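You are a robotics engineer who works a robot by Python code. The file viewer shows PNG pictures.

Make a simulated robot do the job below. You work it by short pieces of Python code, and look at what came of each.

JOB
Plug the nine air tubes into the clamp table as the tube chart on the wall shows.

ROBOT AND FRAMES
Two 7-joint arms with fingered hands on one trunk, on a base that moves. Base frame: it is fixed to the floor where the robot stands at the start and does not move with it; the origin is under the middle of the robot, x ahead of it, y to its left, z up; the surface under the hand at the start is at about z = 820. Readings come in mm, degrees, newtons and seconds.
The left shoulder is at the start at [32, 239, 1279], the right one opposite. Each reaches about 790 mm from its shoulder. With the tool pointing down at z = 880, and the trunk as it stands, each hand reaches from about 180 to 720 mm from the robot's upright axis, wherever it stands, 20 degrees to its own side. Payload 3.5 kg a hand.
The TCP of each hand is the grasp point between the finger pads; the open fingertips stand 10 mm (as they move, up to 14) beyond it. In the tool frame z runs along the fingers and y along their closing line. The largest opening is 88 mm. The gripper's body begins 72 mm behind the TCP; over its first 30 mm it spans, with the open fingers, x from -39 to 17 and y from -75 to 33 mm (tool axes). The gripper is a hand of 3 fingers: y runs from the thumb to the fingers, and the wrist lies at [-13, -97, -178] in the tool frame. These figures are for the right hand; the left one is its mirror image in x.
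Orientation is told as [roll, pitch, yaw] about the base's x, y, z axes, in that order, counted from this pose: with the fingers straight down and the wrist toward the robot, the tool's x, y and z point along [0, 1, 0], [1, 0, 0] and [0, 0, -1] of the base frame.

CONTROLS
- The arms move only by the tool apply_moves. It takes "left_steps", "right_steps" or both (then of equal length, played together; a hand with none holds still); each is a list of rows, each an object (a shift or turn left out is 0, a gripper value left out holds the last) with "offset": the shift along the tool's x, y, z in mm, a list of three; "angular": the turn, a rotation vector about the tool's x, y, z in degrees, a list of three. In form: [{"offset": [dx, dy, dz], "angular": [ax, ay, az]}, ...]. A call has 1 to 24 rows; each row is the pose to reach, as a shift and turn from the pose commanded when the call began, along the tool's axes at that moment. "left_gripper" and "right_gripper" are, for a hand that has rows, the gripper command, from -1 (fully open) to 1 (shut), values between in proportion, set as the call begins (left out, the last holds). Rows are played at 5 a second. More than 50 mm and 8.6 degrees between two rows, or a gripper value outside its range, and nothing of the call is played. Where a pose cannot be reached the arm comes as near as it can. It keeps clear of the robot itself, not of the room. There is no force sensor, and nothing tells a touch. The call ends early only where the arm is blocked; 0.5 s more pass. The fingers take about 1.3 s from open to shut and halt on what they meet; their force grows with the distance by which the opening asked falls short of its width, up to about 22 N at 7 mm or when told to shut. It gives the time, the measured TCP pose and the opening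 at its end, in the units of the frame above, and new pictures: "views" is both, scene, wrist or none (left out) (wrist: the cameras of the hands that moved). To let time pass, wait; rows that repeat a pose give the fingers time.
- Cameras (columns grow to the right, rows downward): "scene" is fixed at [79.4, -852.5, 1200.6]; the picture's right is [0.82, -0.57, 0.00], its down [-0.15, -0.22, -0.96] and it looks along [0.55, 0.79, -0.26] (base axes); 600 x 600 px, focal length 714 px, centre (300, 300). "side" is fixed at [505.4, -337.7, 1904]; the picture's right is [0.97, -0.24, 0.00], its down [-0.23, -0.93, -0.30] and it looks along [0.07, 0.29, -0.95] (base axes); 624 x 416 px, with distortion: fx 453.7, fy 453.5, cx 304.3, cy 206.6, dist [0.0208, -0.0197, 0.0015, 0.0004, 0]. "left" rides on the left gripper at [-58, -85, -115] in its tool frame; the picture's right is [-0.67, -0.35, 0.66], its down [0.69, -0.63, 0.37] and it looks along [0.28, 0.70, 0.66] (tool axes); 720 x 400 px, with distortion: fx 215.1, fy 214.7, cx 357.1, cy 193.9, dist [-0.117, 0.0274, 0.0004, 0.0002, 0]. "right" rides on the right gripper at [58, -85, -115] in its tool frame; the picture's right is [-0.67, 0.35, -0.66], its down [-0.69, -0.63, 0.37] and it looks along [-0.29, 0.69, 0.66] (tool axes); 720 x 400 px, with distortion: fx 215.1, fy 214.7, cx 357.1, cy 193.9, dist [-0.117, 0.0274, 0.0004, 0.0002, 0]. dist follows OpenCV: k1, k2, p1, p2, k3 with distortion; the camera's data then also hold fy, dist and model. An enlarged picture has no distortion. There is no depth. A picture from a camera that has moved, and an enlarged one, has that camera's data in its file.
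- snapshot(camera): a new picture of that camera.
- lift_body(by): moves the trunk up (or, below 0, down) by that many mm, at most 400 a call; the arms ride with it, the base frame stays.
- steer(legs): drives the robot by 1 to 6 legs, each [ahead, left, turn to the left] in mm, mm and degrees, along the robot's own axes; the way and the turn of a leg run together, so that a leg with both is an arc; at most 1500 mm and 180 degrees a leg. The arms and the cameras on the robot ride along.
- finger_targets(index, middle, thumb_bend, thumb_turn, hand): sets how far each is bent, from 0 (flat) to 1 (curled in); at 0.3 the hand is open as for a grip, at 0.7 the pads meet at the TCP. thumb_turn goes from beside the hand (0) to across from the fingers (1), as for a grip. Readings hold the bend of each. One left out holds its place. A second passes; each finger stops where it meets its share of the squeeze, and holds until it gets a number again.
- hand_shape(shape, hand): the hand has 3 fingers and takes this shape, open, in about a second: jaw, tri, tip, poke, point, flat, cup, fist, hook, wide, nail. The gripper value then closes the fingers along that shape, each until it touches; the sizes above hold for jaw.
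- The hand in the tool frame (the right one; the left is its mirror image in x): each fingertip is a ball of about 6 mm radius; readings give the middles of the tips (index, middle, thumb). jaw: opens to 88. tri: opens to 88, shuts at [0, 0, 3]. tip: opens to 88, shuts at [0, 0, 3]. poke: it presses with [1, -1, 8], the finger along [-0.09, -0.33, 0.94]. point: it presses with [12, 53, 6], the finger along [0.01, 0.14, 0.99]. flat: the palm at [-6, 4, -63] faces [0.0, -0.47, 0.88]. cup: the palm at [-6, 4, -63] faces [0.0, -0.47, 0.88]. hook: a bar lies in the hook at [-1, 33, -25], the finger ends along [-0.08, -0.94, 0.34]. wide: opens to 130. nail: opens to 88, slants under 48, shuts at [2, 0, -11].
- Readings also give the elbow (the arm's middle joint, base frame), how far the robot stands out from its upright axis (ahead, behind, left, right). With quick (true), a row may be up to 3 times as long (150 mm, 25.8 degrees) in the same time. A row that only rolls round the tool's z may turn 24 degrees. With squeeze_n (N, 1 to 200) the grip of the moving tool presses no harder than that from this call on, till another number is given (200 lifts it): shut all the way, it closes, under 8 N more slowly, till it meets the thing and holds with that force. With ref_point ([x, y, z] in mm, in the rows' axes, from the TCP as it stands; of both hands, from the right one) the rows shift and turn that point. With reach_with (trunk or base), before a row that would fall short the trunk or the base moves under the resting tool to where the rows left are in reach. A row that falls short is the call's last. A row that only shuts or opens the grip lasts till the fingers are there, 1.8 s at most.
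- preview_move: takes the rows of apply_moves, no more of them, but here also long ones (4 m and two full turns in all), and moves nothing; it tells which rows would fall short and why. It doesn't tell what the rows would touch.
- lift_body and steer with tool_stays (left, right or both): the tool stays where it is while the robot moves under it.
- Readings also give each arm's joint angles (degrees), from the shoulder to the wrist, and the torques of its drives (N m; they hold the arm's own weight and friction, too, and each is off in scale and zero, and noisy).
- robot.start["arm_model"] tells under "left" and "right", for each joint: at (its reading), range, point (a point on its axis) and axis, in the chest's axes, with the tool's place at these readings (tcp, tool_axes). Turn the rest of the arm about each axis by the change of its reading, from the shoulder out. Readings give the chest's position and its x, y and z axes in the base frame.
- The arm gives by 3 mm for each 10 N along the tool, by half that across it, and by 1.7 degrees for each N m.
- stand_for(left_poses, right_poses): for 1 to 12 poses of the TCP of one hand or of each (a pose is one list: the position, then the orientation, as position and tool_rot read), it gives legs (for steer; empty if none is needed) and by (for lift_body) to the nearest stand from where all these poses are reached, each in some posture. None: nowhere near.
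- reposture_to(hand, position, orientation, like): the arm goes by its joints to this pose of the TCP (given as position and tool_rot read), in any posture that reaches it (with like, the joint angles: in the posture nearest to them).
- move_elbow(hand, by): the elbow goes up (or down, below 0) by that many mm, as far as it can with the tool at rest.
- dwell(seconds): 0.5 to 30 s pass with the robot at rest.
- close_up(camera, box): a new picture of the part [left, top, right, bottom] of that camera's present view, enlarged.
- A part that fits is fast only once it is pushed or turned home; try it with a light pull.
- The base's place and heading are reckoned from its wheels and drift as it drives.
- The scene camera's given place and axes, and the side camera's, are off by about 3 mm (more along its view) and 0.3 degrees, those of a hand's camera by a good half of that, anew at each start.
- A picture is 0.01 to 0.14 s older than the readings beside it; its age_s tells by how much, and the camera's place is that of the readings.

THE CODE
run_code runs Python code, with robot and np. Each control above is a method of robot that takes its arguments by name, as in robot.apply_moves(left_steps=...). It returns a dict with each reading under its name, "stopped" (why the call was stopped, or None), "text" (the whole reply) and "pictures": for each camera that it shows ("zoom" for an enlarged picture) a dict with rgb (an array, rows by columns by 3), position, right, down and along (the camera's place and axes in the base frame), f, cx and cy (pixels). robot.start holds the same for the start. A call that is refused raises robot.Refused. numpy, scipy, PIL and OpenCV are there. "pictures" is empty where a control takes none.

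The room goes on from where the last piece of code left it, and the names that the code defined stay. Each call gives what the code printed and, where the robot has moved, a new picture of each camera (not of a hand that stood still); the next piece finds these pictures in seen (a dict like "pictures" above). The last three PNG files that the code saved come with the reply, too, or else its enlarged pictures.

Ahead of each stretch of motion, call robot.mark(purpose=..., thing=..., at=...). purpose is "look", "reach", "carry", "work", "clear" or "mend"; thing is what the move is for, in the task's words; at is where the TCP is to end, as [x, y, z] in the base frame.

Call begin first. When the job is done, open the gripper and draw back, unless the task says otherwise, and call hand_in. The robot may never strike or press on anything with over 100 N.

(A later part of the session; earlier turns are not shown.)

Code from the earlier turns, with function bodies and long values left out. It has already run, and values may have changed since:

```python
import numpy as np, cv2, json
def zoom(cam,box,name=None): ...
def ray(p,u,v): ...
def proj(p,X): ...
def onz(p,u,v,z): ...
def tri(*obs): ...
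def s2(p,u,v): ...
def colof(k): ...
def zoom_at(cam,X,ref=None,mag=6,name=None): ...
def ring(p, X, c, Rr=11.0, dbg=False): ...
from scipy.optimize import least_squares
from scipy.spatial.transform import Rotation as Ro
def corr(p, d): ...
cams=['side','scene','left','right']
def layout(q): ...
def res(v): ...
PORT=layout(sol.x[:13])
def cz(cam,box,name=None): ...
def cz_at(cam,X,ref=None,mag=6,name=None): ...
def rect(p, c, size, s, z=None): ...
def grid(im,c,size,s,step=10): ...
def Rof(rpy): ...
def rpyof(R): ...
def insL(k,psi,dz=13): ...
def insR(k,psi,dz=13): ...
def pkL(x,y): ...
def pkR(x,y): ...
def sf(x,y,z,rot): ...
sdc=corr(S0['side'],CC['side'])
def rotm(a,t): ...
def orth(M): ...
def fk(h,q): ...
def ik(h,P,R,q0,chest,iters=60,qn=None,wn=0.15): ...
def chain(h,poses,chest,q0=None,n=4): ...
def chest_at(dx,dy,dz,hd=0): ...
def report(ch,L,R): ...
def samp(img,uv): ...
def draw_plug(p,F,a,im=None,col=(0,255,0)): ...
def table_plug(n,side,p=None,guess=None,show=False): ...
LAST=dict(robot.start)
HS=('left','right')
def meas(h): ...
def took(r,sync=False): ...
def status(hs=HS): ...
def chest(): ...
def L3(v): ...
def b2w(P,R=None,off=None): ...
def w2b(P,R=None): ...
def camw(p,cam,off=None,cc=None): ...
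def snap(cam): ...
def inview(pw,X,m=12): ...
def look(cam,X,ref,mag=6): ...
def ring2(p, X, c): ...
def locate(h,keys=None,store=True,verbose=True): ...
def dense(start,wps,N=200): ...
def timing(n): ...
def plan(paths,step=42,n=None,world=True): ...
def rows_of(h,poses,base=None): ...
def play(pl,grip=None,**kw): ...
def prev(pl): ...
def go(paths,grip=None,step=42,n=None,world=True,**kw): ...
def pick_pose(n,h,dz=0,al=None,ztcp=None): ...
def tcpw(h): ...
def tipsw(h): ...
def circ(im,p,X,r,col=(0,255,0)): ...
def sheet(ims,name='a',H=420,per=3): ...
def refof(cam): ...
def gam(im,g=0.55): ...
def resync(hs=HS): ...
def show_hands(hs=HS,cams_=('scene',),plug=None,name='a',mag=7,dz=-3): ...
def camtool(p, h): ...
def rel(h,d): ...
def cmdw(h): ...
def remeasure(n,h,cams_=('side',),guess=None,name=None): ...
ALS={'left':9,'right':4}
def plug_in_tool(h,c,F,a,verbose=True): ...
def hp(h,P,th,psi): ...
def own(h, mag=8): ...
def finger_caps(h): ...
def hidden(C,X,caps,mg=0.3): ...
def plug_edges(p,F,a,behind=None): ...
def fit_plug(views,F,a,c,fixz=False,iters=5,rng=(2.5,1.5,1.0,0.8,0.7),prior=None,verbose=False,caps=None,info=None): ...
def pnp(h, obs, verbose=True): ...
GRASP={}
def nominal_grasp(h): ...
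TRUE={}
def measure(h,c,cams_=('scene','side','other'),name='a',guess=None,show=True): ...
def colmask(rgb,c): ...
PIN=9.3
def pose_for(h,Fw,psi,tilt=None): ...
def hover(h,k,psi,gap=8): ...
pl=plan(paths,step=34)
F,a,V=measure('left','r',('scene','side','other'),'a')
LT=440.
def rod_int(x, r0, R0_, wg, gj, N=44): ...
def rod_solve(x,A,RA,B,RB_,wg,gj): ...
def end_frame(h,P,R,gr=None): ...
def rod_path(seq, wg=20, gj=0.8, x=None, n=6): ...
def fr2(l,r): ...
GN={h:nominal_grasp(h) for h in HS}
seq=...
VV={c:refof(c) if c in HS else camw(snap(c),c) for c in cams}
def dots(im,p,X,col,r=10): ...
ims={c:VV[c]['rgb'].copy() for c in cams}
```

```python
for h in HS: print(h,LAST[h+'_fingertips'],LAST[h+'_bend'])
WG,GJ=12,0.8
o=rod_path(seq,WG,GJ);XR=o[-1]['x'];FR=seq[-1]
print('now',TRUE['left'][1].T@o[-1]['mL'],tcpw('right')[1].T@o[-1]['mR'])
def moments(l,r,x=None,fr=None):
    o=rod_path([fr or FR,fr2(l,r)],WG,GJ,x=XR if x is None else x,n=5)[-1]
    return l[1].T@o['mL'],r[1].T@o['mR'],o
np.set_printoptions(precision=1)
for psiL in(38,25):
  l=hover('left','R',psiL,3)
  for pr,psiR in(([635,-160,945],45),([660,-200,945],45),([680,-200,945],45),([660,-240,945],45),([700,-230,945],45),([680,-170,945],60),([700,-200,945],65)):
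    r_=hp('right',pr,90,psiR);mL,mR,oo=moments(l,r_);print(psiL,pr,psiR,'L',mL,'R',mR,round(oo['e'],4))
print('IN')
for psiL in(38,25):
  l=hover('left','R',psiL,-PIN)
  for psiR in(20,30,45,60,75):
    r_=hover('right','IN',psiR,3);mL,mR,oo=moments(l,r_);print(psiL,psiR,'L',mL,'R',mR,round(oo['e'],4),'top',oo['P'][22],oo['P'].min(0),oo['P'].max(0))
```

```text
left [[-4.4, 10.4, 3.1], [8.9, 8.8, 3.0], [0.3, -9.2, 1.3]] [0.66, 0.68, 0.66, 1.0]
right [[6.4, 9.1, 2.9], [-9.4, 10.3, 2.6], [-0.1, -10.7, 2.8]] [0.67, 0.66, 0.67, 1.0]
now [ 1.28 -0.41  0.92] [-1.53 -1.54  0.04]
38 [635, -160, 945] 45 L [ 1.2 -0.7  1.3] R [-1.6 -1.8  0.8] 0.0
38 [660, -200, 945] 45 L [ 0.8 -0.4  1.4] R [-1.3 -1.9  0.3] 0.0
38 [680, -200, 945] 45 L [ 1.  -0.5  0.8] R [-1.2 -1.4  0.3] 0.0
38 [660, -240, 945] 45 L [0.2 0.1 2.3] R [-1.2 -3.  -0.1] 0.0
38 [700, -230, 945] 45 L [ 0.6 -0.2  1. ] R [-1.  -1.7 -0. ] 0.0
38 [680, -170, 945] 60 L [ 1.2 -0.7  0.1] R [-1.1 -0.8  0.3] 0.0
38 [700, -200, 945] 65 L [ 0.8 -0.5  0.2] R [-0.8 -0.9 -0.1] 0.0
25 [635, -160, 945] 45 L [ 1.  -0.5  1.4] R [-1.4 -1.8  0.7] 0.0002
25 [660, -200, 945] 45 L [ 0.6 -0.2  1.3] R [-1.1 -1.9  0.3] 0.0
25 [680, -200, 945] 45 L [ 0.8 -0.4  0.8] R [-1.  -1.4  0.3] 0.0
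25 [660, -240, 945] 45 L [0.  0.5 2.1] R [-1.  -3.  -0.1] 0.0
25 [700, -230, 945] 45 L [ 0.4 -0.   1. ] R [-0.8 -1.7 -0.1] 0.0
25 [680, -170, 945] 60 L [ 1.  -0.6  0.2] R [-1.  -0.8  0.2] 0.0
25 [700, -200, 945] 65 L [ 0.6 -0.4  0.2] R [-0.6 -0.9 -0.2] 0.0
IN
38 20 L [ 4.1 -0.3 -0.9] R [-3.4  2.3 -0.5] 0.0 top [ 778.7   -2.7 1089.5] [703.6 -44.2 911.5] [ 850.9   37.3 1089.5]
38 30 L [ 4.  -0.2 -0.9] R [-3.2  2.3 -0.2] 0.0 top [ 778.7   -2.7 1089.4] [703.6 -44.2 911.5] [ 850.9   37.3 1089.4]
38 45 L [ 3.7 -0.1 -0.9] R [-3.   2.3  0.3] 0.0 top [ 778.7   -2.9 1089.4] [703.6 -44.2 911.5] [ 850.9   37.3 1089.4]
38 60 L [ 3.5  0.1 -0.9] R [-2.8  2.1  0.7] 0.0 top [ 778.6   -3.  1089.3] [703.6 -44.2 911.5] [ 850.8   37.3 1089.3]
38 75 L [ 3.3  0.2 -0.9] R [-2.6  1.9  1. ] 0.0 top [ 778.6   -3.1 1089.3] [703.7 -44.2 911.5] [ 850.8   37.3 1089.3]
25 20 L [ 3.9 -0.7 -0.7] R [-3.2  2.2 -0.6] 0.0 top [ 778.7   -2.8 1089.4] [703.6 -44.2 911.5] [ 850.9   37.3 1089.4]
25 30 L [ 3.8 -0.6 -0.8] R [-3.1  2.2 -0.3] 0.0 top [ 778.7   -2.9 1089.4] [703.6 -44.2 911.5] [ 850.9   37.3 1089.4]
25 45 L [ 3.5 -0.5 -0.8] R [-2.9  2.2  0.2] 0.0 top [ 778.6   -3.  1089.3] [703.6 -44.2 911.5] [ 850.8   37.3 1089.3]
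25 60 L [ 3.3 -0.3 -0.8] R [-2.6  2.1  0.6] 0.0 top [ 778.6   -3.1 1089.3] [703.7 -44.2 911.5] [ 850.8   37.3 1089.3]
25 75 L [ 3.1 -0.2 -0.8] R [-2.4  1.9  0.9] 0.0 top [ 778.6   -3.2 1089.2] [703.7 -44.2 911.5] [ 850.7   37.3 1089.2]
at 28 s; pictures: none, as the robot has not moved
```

```python
def hp3(h,P,th,psi,lean=0):
    sg=1 if h=='left' else -1
    R=Rof([sg*(ALS[h]-th),0,sg*psi]);return np.array(P,float),R@rotm([0,0,1],np.radians(lean))
l=hover('left','R',38,5)
def cost(v):
    r_=hp3('right',v[:3],v[3],v[4],v[5]);mL,mR,oo=moments(l,r_)
    return np.r_[(mL[1]-0.35)*3,mL[2]*0.7,mL[0]*0.3,(mR[1]+0.3)*1.5,mR[2]*0.7,(v[:3]-[650,-170,945])/[120,120,60],(v[3]-90)/60,(v[4]-50)/30,v[5]/40]
so=least_squares(cost,np.array([670,-200,945,85,50,0.]),diff_step=None,x_scale=[20,20,20,10,10,10],max_nfev=12,jac=lambda v:np.stack([(cost(v+d)-cost(v-d))/(2*d.sum()) for d in np.diag([3,3,3,2,2,2.])],1))
v=so.x;r_=hp3('right',v[:3],v[3],v[4],v[5]);np.set_printoptions(precision=2);print(v,moments(l,r_)[:2])
def interp(a,b,s): return a[0]+(b[0]-a[0])*s,Ro.from_rotvec(Ro.from_matrix(b[1]@a[1].T).as_rotvec()*s).as_matrix()@a[1]
for s in(0,0.25,0.5,0.75,1):
    print(s,moments(interp(TRUE['left'],l,s),interp(tcpw('right'),r_,s))[:2],moments(interp(TRUE['left'],l,s*s),interp(tcpw('right'),r_,s))[:2])
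print(l[0],rpyof(l[1]))
```

```text
[ 669.26 -187.38  943.75   78.56   54.09   16.86] (array([1.03, 0.33, 0.2 ]), array([-1.04, -0.31,  0.11]))
0 (array([ 1.28, -0.41,  0.92]), array([-1.53, -1.54,  0.04])) (array([ 1.28, -0.41,  0.92]), array([-1.53, -1.54,  0.04]))
0.25 (array([ 1.24, -0.24,  0.72]), array([-1.42, -1.1 ,  0.02])) (array([ 1.25, -0.19,  0.65]), array([-1.41, -1.08, -0.11]))
0.5 (array([ 1.19, -0.05,  0.53]), array([-1.3 , -0.75,  0.03])) (array([1.19, 0.01, 0.46]), array([-1.29, -0.71, -0.14]))
0.75 (array([1.11, 0.14, 0.36]), array([-1.17, -0.48,  0.07])) (array([1.11, 0.18, 0.31]), array([-1.17, -0.45, -0.05]))
1 (array([1.03, 0.33, 0.2 ]), array([-1.04, -0.31,  0.11])) (array([1.03, 0.33, 0.2 ]), array([-1.04, -0.31,  0.11]))
[842.31 -40.07 911.63] [-65.77   3.98  38.53]
at 28 s; pictures: none, as the robot has not moved
```

```python
def toward(h,tgt):
    Pc,Rc=cmdw(h);Pt,Rt=TRUE[h];return Pc+(tgt[0]-Pt),tgt[1]@Rt.T@Rc
pl=plan({'left':[toward('left',l)],'right':[r_]},n=6);prev(pl)
play(pl);status()
F,a,V=measure('left','r',('scene','side','other'),'a');print('tip-port',F-PIN*a-PORT['R'],LAST['left_fingertips'])
```

```text
6 rows; every row is in reach
left fingertips at the last pose, as now bent (base frame): [[852.0, -35.0, 917.0], [846.0, -32.0, 904.0], [835.0, -45.0, 914.0]]
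right fingertips at the last pose, as now bent (base frame): [[679.0, -194.0, 945.0], [674.0, -194.0, 930.0], [667.0, -177.0, 945.0]]
t 30.5 stopped None base [160.8, -53.7, -0.3] chest [159.2, -51.5, 1204.6]
  left [841.3, -37.1, 913.3] [-65.7, 4.0, 38.5] open 8.7 q [42.5, 2.6, -19.1, 64.3, -1.3, -37.2, 117.0] elbow [406.2, 165.5, 976.7] cmd [840.77 -37.75 912.15] [-65.96   3.76  38.63]
  right [668.8, -187.9, 942.4] [73.8, 16.2, -58.6] open 7.7 q [7.4, 10.6, -21.9, 118.8, -5.1, -67.9, 146.5] elbow [239.5, -334.2, 903.8] cmd [ 669.26 -187.38  943.75] [ 73.9   16.24 -58.7 ]
  pnp left 1 ['1b'] d [-0.55 -0.45 -1.21 -0.09 -0.    0.05] rms 0.04
  pnp right 11 ['Ab', 'By', 'Bb', 'Cy', 'Cb', 'Dy', 'Db', 'R', '3b', '4y', '4b'] d [ 0.18  0.96 -0.3  -0.15 -0.18 -0.2 ] rms 0.28
   n [14, 37, 36, 32] med res mm [0.53, 0.07, 0.11, 0.1]
  left ['left', 'scene', 'side', 'right'] F [847.5  -44.38 892.95] a [0.02 0.01 1.  ] tip [847.32 -44.49 882.96] | tool F [13.42  2.38 16.51] alpha 24.0 side -2.8 mid [-2.99  1.5   9.18]
tip-port [ 0.55 -0.3   6.12] [[-4.4, 10.4, 3.1], [8.9, 8.8, 3.0], [0.3, -9.2, 1.3]]
at 31 s; pictures: scene, right, left, side, a.png
```

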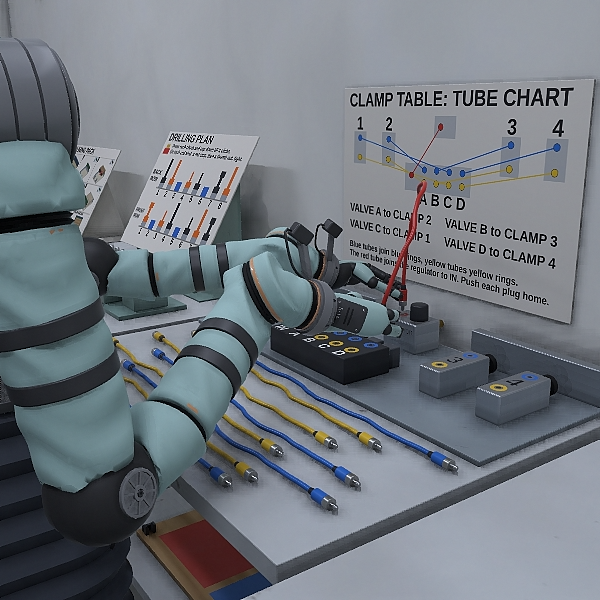

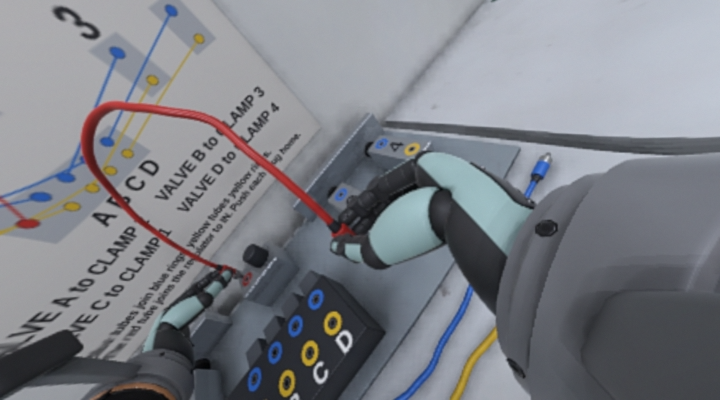

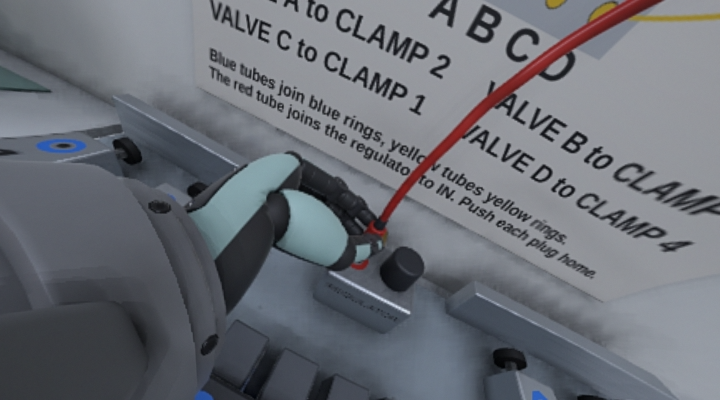

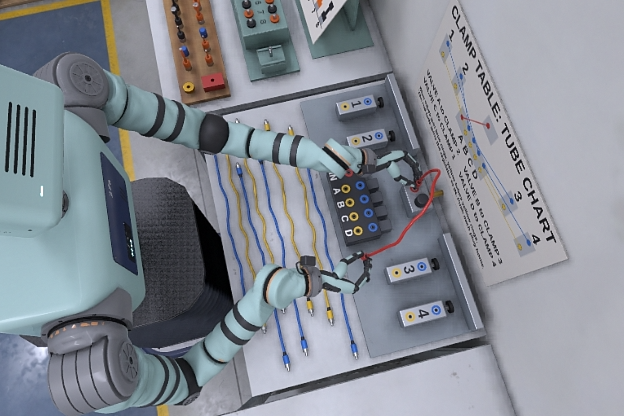

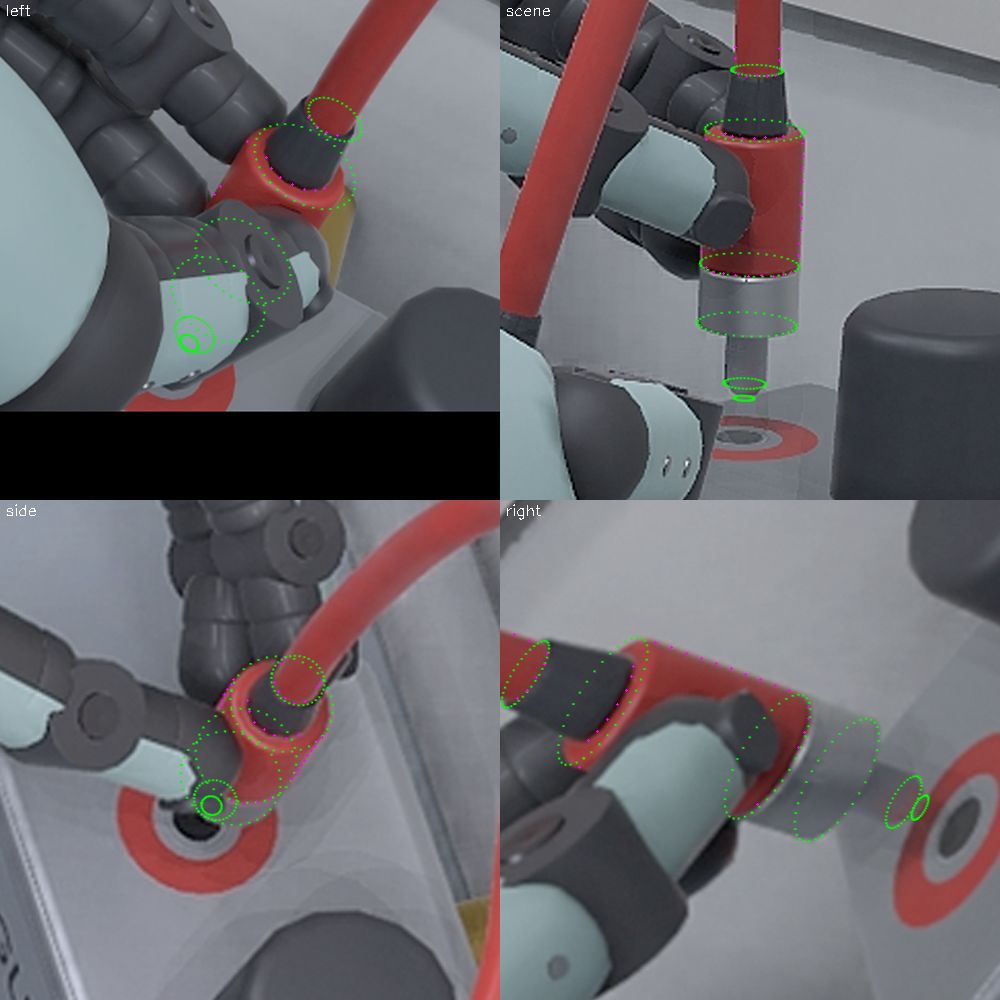

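```python
robot.mark(purpose='work',thing='red tube plug into the regulator',at=L3(cmdw('left')[0]+[0,0,-15.4]))
play({'left':[rel('left',[-0.55,0.3,-d]) for d in(3,7,11)]});status(('left',))
def ext_measure(h,c,k,F,a=None,cams_=('scene','side','other'),name='a',show=True):
    o='left' if h=='right' else 'right';a=np.array([0,0,1.]) if a is None else a;views=[];names=[]
    for cam in cams_:
        if cam=='other' or cam==h:
            hh=o if cam=='other' else h;ref=refof(hh)
            if not inview(ref,F+a*12): continue
            ob=locate(hh,verbose=False)
            if len(ob)<3: continue
            _,fo=pnp(hh,ob,verbose=False);views.append(fo(look(hh,F+a*12,ref,6)[1]));names.append(hh)
        else: views.append(look(cam,F+a*12,refof(cam),6)[1]);names.append(cam)
    a0=a.copy();F0=F.copy()
    inf={};F,a=fit_plug(views,F,a,c,verbose=True,caps=finger_caps(h) if np.linalg.norm(tcpw(h)[0]-F)<50 else None,info=inf,prior=lambda F2,a2:np.r_[(a2-a0)/0.2,(F2-F0)/5])
    print(' ',k,names,'F-port',F-PORT[k],'tilt',np.degrees(a[:2]),'tip-port',F-PIN*a-PORT[k])
    ims=[]
    for vi,p in enumerate(views):
        q=crop(p,F+a*10);im=draw_plug(q,F,a);cv2.putText(im,names[vi],(5,15),0,0.5,(255,255,255),1);ims.append(im)
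    if show: sheet(ims,name,H=500,per=3)
    return F,a
def crop(p,X,half=33,n=500):
    pm=p['f']/np.linalg.norm(X-p['position']);u,v=proj(p,X);k=n/2/(half*pm)
    M=np.array([[k,0,n/2-k*u],[0,k,n/2-k*v]]);q=dict(p);q['rgb']=cv2.warpAffine(gam(p['rgb'],0.7),M+[[0,0,0.5*k-0.5],[0,0,0.5*k-0.5]],(n,n),flags=cv2.INTER_CUBIC)
    q['f']=p['f']*k;q['cx']=p['cx']*k+M[0,2];q['cy']=p['cy']*k+M[1,2];q.pop('fy',None);return q
F,a=ext_measure('left','r','R',PORT['R']+[0,0,4.4]);print(LAST['left_fingertips'])
```

```text
t 32.5 stopped None base [160.8, -53.7, -0.3] chest [159.2, -51.5, 1204.6]
  left [840.6, -37.5, 903.2] [-65.8, 4.0, 38.5] open 0.1 q [42.1, 2.2, -18.9, 62.8, -3.0, -35.1, 117.1] elbow [407.9, 161.4, 976.1] cmd [840.22 -37.45 901.15] [-65.96   3.76  38.63]
   n [0, 0, 0] med res mm [0.0, 0.0, 0.0]
  R ['scene', 'side', 'right'] F-port [0.  0.  4.4] tilt [0. 0.] tip-port [ 0.   0.  -4.9]
[[-5.0, 3.1, 2.7], [9.2, 3.4, 2.4], [0.4, -3.7, 1.7]]
at 43 s; pictures: scene, right, left, side, a.png
```

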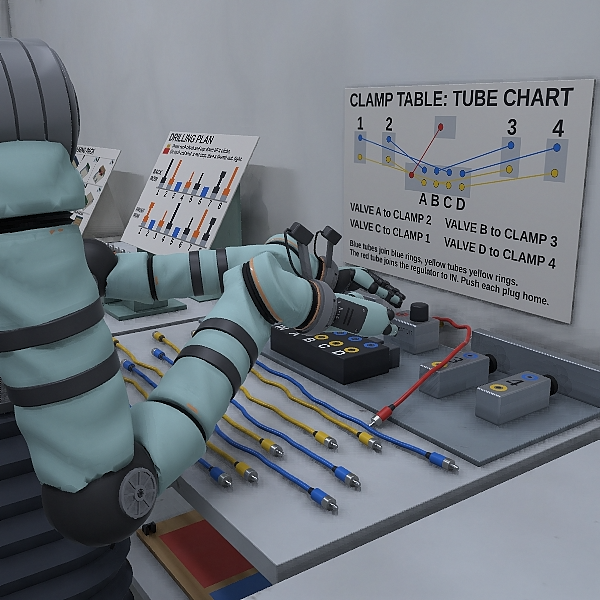

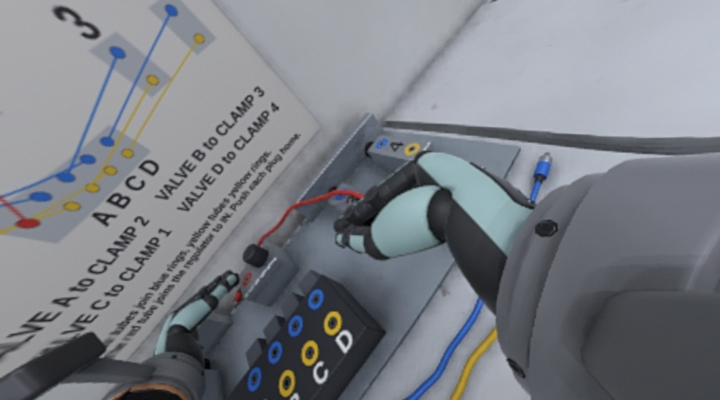

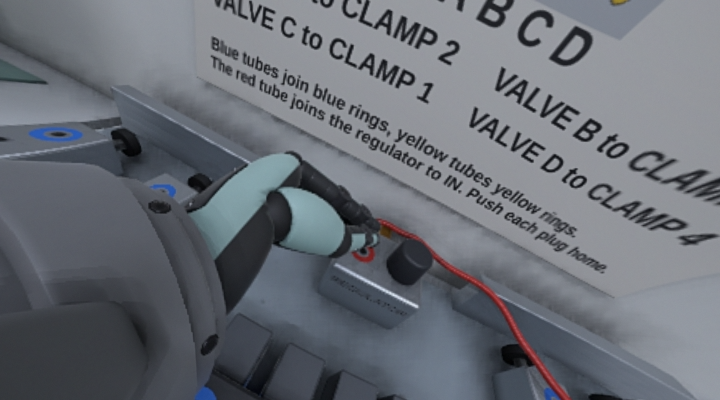

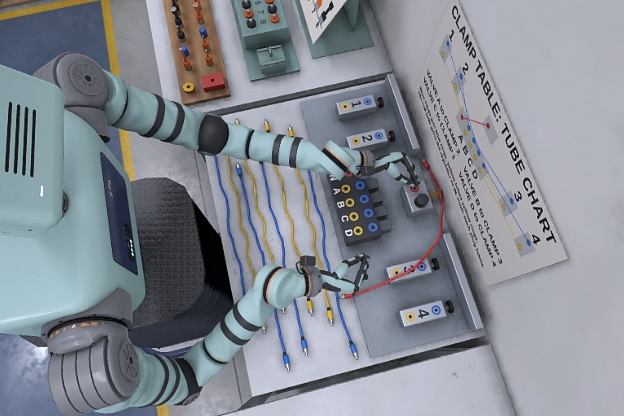

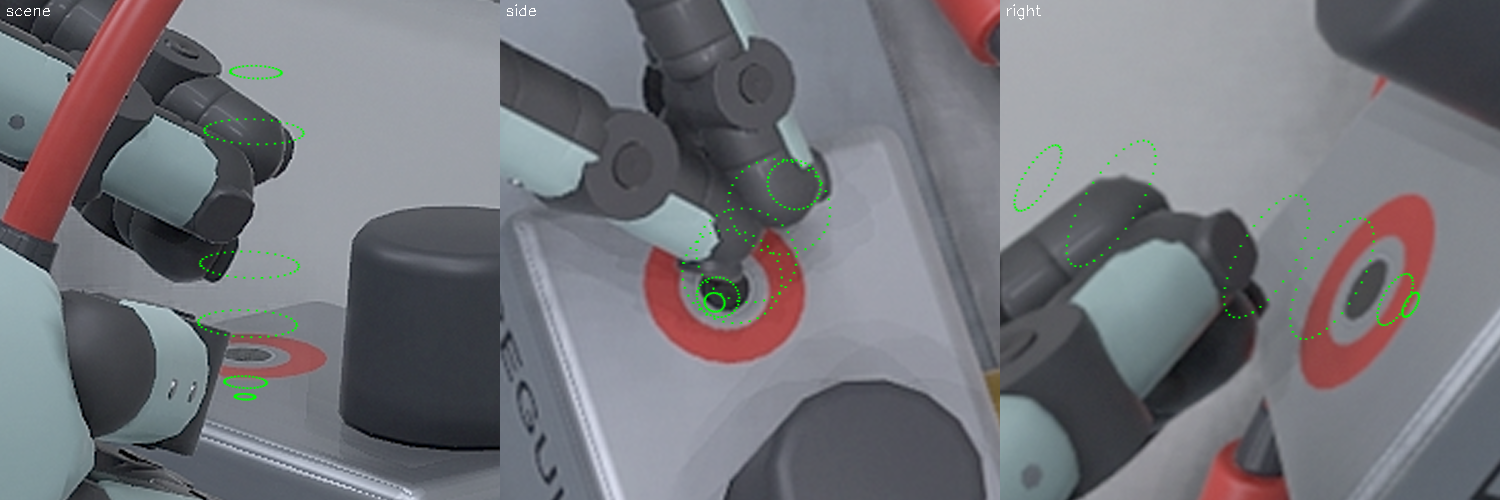

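```python
took(robot.snapshot(camera='side'));
p1=cz('side',[325,145,475,305]);p2=cz('scene',[350,280,510,440]);p3=cz('side',[405,150,465,200])
sheet([gam(p1['rgb'],0.8)],'a',H=830);sheet([gam(p2['rgb'],0.8)],'b',H=900);sheet([gam(p3['rgb'],0.8)],'c',H=600)
print(onz(sdc,428,167,832),onz(sdc,346,297,830))
```

```text
[912.84  15.12 832.  ] [ 623.86 -247.09  830.  ]
at 49 s; pictures: a.png, b.png, c.png
```

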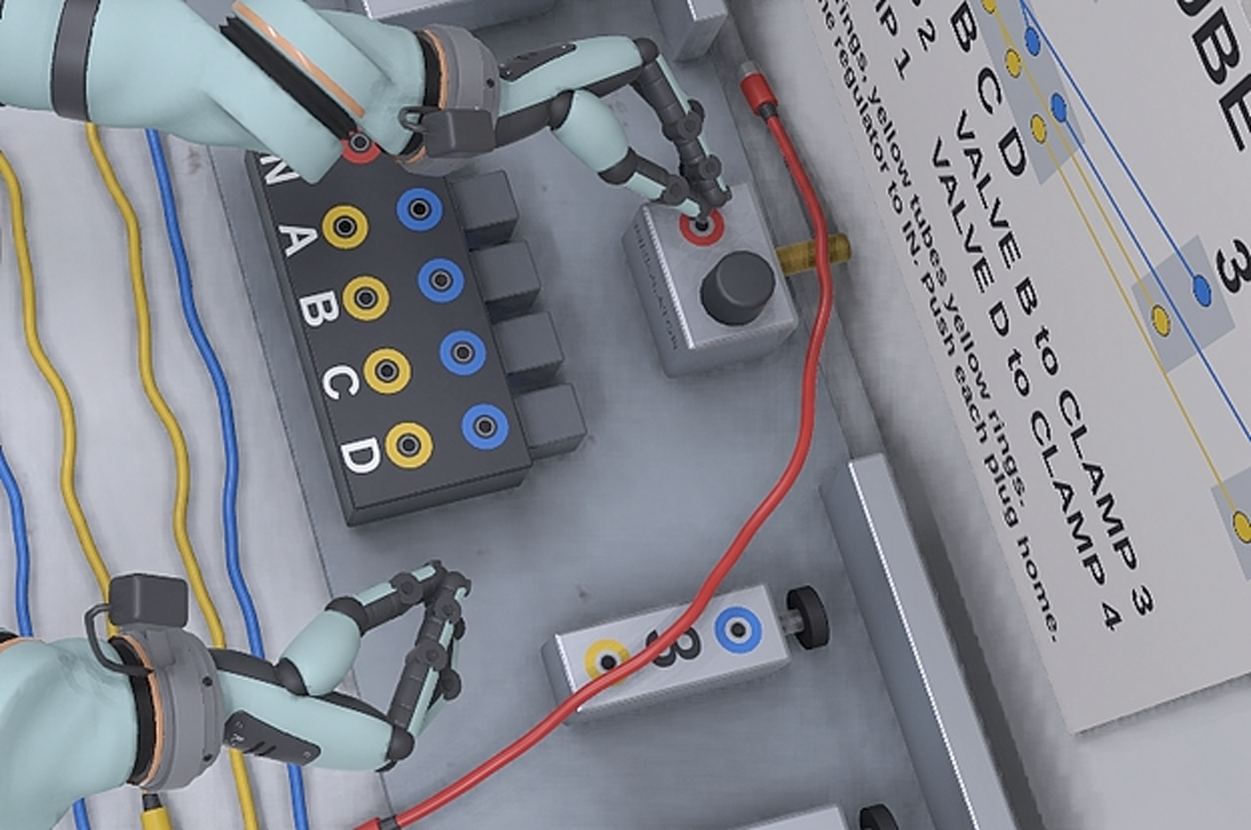

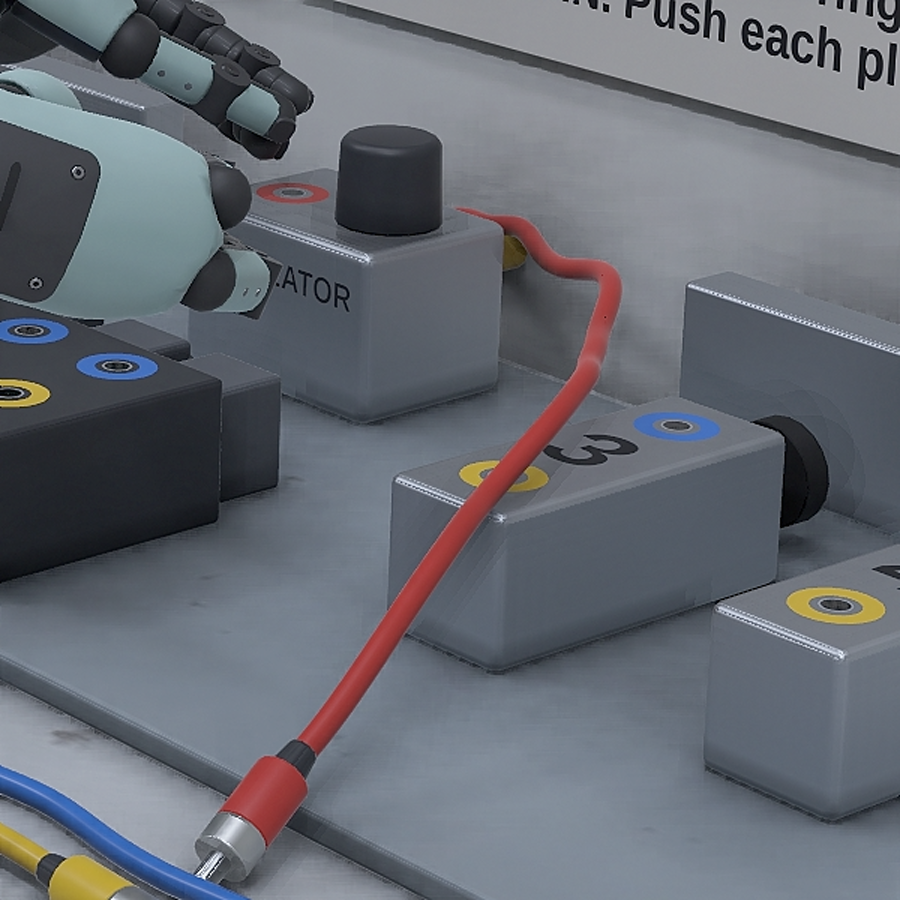

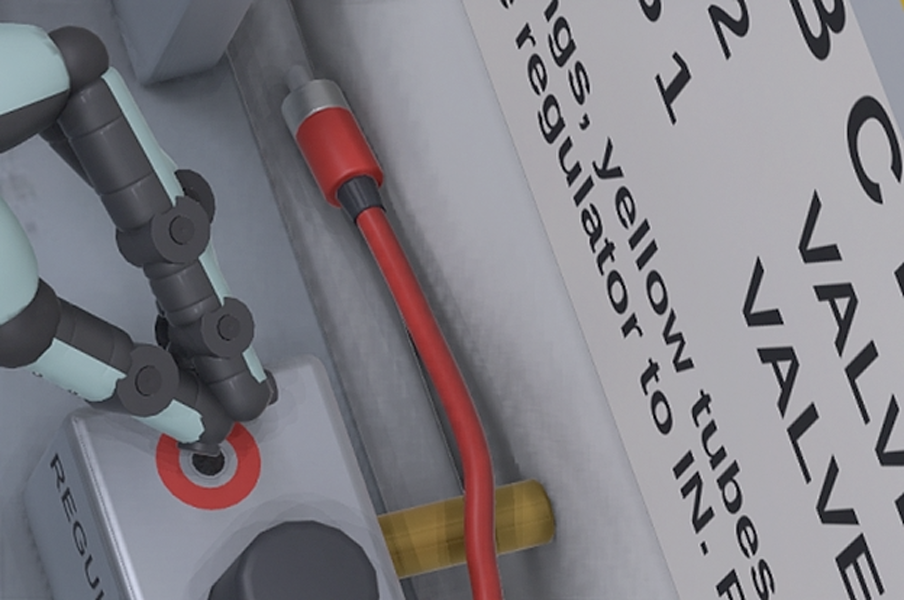

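```python
ps=look('scene',[625,-248,832],refof('scene'),6)[1];pt=look('side',[625,-248,832],refof('side'),6)[1]
F=np.array([617,-251,831.]);a=np.array([0.92,0.30,0.25]);a/=np.linalg.norm(a)
sheet([ps['rgb'],pt['rgb']],'b',H=600)
def blob(p,c,X,rad=25):
    m=cv2.GaussianBlur(colmask(p['rgb'],c),(0,0),1);pm=p['f']/np.linalg.norm(X-p['position']);u,v=proj(p,X)
    b=(m>0.45*np.percentile(m,99.7)).astype(np.uint8);k=int(8*pm)|1
    b=cv2.morphologyEx(b,cv2.MORPH_OPEN,cv2.getStructuringElement(cv2.MORPH_ELLIPSE,(k,k)))
    n,lab,stt,cen=cv2.connectedComponentsWithStats(b)
    if n<2: return None
    j=1+np.argmin(np.linalg.norm(cen[1:]-[u,v],axis=1));return cen[j]+0.5
M,e=tri((ps,*blob(ps,'r',F)),(pt,*blob(pt,'r',F)));print(M,e)
F,a=fit_plug([ps,pt],M-17*a,a,'r',verbose=True);print(F,a,'mid',F+18*a,'tip',F-PIN*a)
FA=(F,a)
sheet([draw_plug(crop(p,F+10*a,45),F,a) for p in(ps,pt)],'a',H=600)
p3b=cz('side',[405,150,465,200]);print(np.abs(p3b['rgb'].astype(float)-p3['rgb']).mean());sheet([gam(p3['rgb'],0.8),gam(p3b['rgb'],0.8)],'c',H=450)
```

```text
[ 608.54 -276.45  821.1 ] [26.99, 26.99]
   n [0, 0] med res mm [0.0, 0.0]
[ 592.89 -281.56  816.85] [0.92 0.3  0.25] mid [ 609.46 -276.15  821.35] tip [ 584.33 -284.35  814.52]
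1.946368295553078
at 54 s; pictures: b.png, a.png, c.png
```

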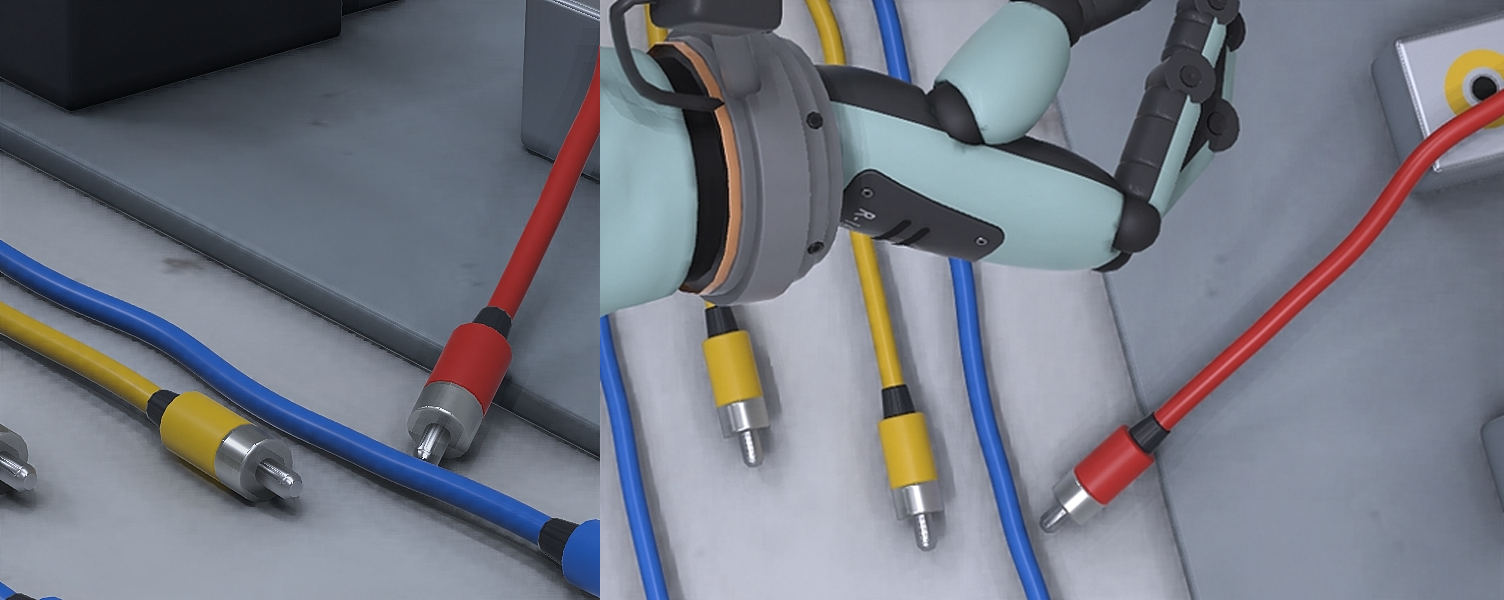

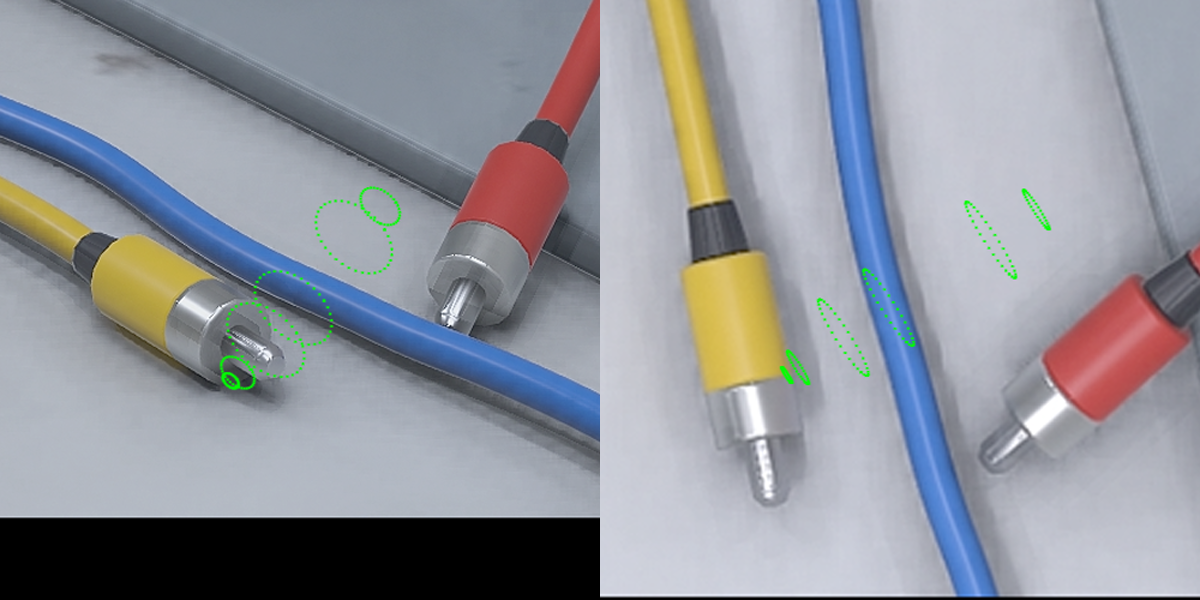

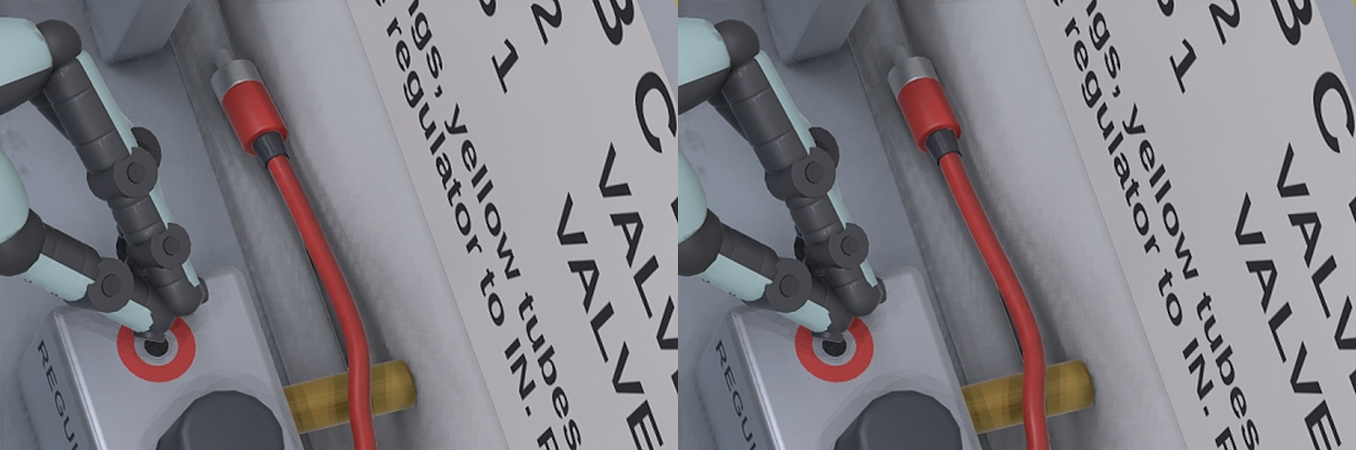

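```python
def colmask(rgb,c):
    a=rgb.astype(np.float32);R,G,B=a[...,0],a[...,1],a[...,2];s=(R+G+B)*0.35+200
    if c=='y': return (G-B)/s
    if c=='b': return (B-R)/s
    if c=='r': return (R-1.15*G+0.15*B)/s
def find_plug(c,X,a,cams_=('scene','side'),verbose=True):
    vs=[look(cam,X,refof(cam),6)[1] for cam in cams_]
    M,e=tri(*[(p,*blob(p,c,np.array(X,float))) for p in vs]);a=np.array(a,float);a/=np.linalg.norm(a)
    F,a=fit_plug(vs,M-17*a,a,c,verbose=verbose,iters=6,rng=(3,2.5,1.5,1,0.8,0.7))
    if verbose: print('  blob',M,e,'F',F,'a',a)
    return F,a,vs
F=np.array([622,-292,828.]);a=np.array([0.85,0.45,0.25])
for i in range(4):
    F,a,vs=find_plug('r',F+17*a,a)
sheet([draw_plug(crop(p,F+10*a,45),F,a) for p in vs],'a',H=600)
sheet([gam(cz('side',[325,145,475,325])['rgb'],0.8)],'b',H=700)
```

```text
n [41, 45] med res mm [0.05, 0.14]
  blob [ 628.77 -294.63  835.67] [0.96, 0.96] F [ 615.23 -300.38  825.47] a [0.84 0.42 0.33]
   n [41, 45] med res mm [0.05, 0.12]
  blob [ 628.82 -294.56  835.68] [0.98, 0.98] F [ 615.23 -300.38  825.44] a [0.84 0.42 0.34]
   n [41, 45] med res mm [0.05, 0.13]
  blob [ 628.81 -294.55  835.68] [0.97, 0.97] F [ 615.24 -300.4   825.45] a [0.84 0.42 0.33]
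   n [41, 45] med res mm [0.05, 0.14]
  blob [ 628.82 -294.56  835.63] [0.98, 0.98] F [ 615.23 -300.39  825.47] a [0.84 0.42 0.33]
at 65 s; pictures: a.png, b.png
```

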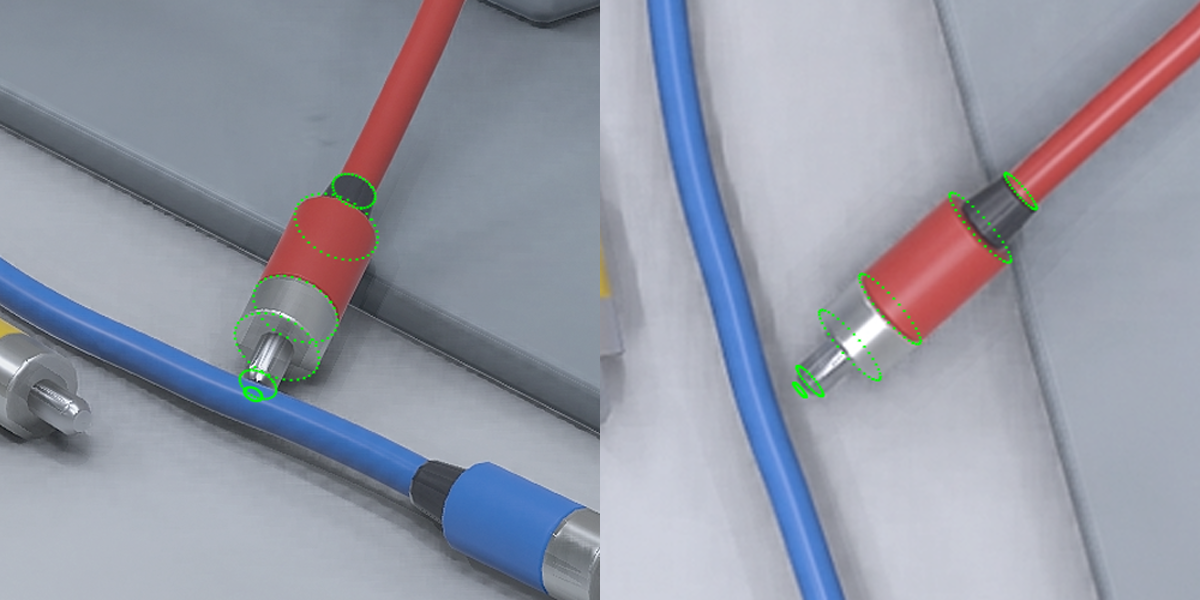

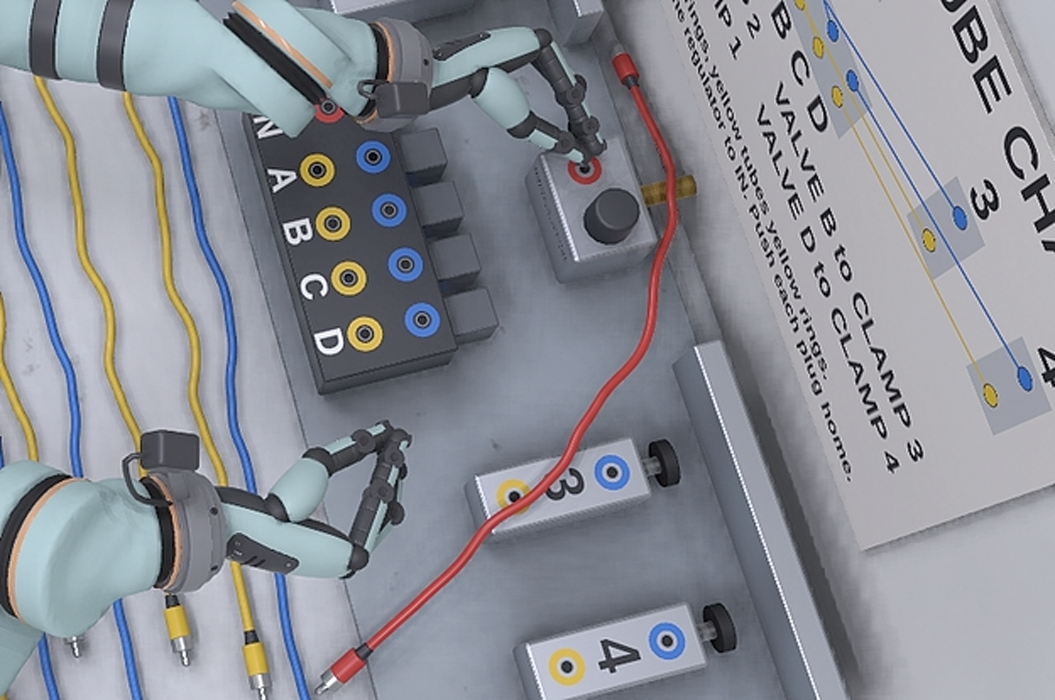

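```python
def grasp_pose(h,F,a,zhint,al,s=17,depth=2.5):
    sx=1 if h=='right' else -1;n=np.array(zhint,float);n=n-a*(n@a);n/=np.linalg.norm(n);al=np.radians(al)
    z=n*np.cos(al)-a*np.sin(al);x=sx*(a*np.cos(al)+n*np.sin(al));R=np.stack([x,np.cross(z,x),z],1)
    return F+a*s-R@[0,-0.3,depth],R
FA=(F,a);Pg,Rg=grasp_pose('right',F,a,[0,0,-1],14,s=16.5);print(Pg,rpyof(Rg))
resync();ALS={'left':12,'right':14}
robot.mark(purpose='mend',thing='red tube',at=L3(Pg))
cur=cmdw('right');mid_=interp(cur,(Pg,Rg),0.65)
Pl,Rl=cmdw('left')
pl=plan({'left':[(Pl+[-35,25,30],Rl),hp('left',[650,190,985],75,45)],'right':[(np.array([640,-265,925.]),mid_[1]),(Pg+[0,0,26],Rg)]},step=40);prev(pl)
```

```text
[ 629.05 -293.78  833.45] [  5.46   0.   -63.31]
12 rows; every row is in reach
left fingertips at the last pose, as now bent (base frame): [[656.0, 188.0, 987.0], [650.0, 193.0, 974.0], [648.0, 186.0, 982.0]]
right fingertips at the last pose, as now bent (base frame): [[637.0, -294.0, 856.0], [623.0, -300.0, 856.0], [628.0, -290.0, 858.0]]
at 66 s; pictures: scene, side
```

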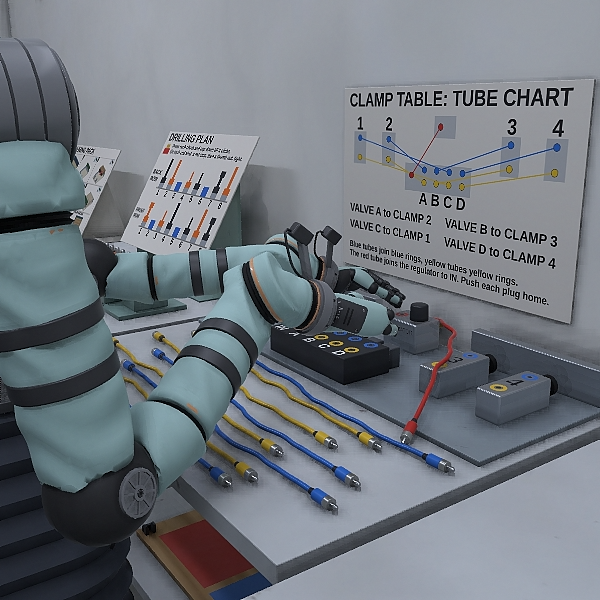

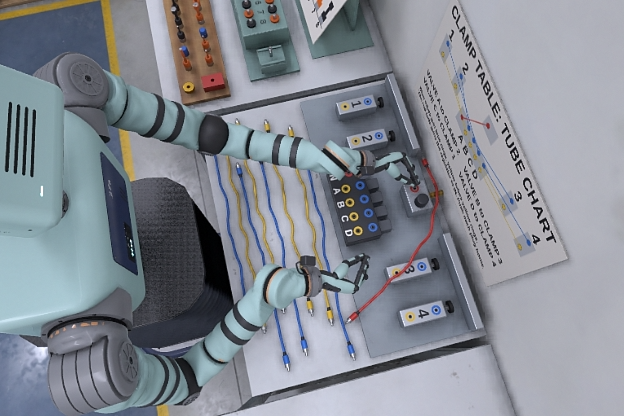

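```python
play(pl,grip={'left':0.2,'right':0.5});status()
def own_check(h,c,F,a,cams_=('scene',),name='a'):
    # plug by fixed cameras, then the hand's true place from its own view of that plug and the rings
    (P,R),fix=pnp(h,locate(h,verbose=False));TRUE[h]=(P,R)
    vs=[fix(look(h,F+a*17,refof(h),5)[1])]+[look(cam,F+a*17,refof(cam),6)[1] for cam in cams_]
    F1,a1=fit_plug(vs,F,a,c,verbose=True,caps=finger_caps(h),prior=lambda F2,a2:np.r_[(F2-F)/2,(a2-a)/0.05])
    print('  plug',F1,a1,'shift',F1-F,'in tool',R.T@(F1+17*a1-P),R.T@a1)
    ims=[]
    for p in vs:
        q=crop(p,F1+a1*14+[0,0,8],42);im=draw_plug(q,F1,a1)
        for t in P+np.array(LAST[h+'_fingertips'])@R.T: circ(im,q,t,5.6,(255,0,255))
        ims.append(im)
    sheet(ims,name,H=500);return F1,a1
FA=own_check('right','r',*FA,cams_=('scene','side'))
```

```text
t 71.2 stopped None base [160.8, -53.7, -0.3] chest [156.2, -50.2, 1204.2]
  left [647.5, 188.9, 985.6] [-63.2, 0.1, 45.0] open 35.0 q [3.7, 35.0, -7.9, 128.9, 25.1, -62.4, 119.4] elbow [223.6, 358.2, 952.8] cmd [650. 190. 985.] [-63.  -0.  45.]
  right [631.1, -293.0, 859.0] [5.3, 0.2, -63.7] open 21.6 q [22.8, 12.9, -16.5, 105.9, 34.1, -140.0, 132.1] elbow [325.9, -342.7, 932.8] cmd [ 629.05 -293.78  859.45] [  5.46   0.   -63.31]
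  pnp right 4 ['3y', '3b', '4y', '4b'] d [ 1.24  1.04  0.03 -0.12 -0.02  0.08] rms 0.19
   n [28, 39, 0] med res mm [0.05, 0.06, 0.0]
  plug [ 615.04 -300.52  825.66] [0.84 0.42 0.33] shift [-0.19 -0.13  0.19] in tool [-5.79 -0.03 27.34] [ 0.97 -0.   -0.24]
at 71 s; pictures: scene, right, left, side, a.png
```

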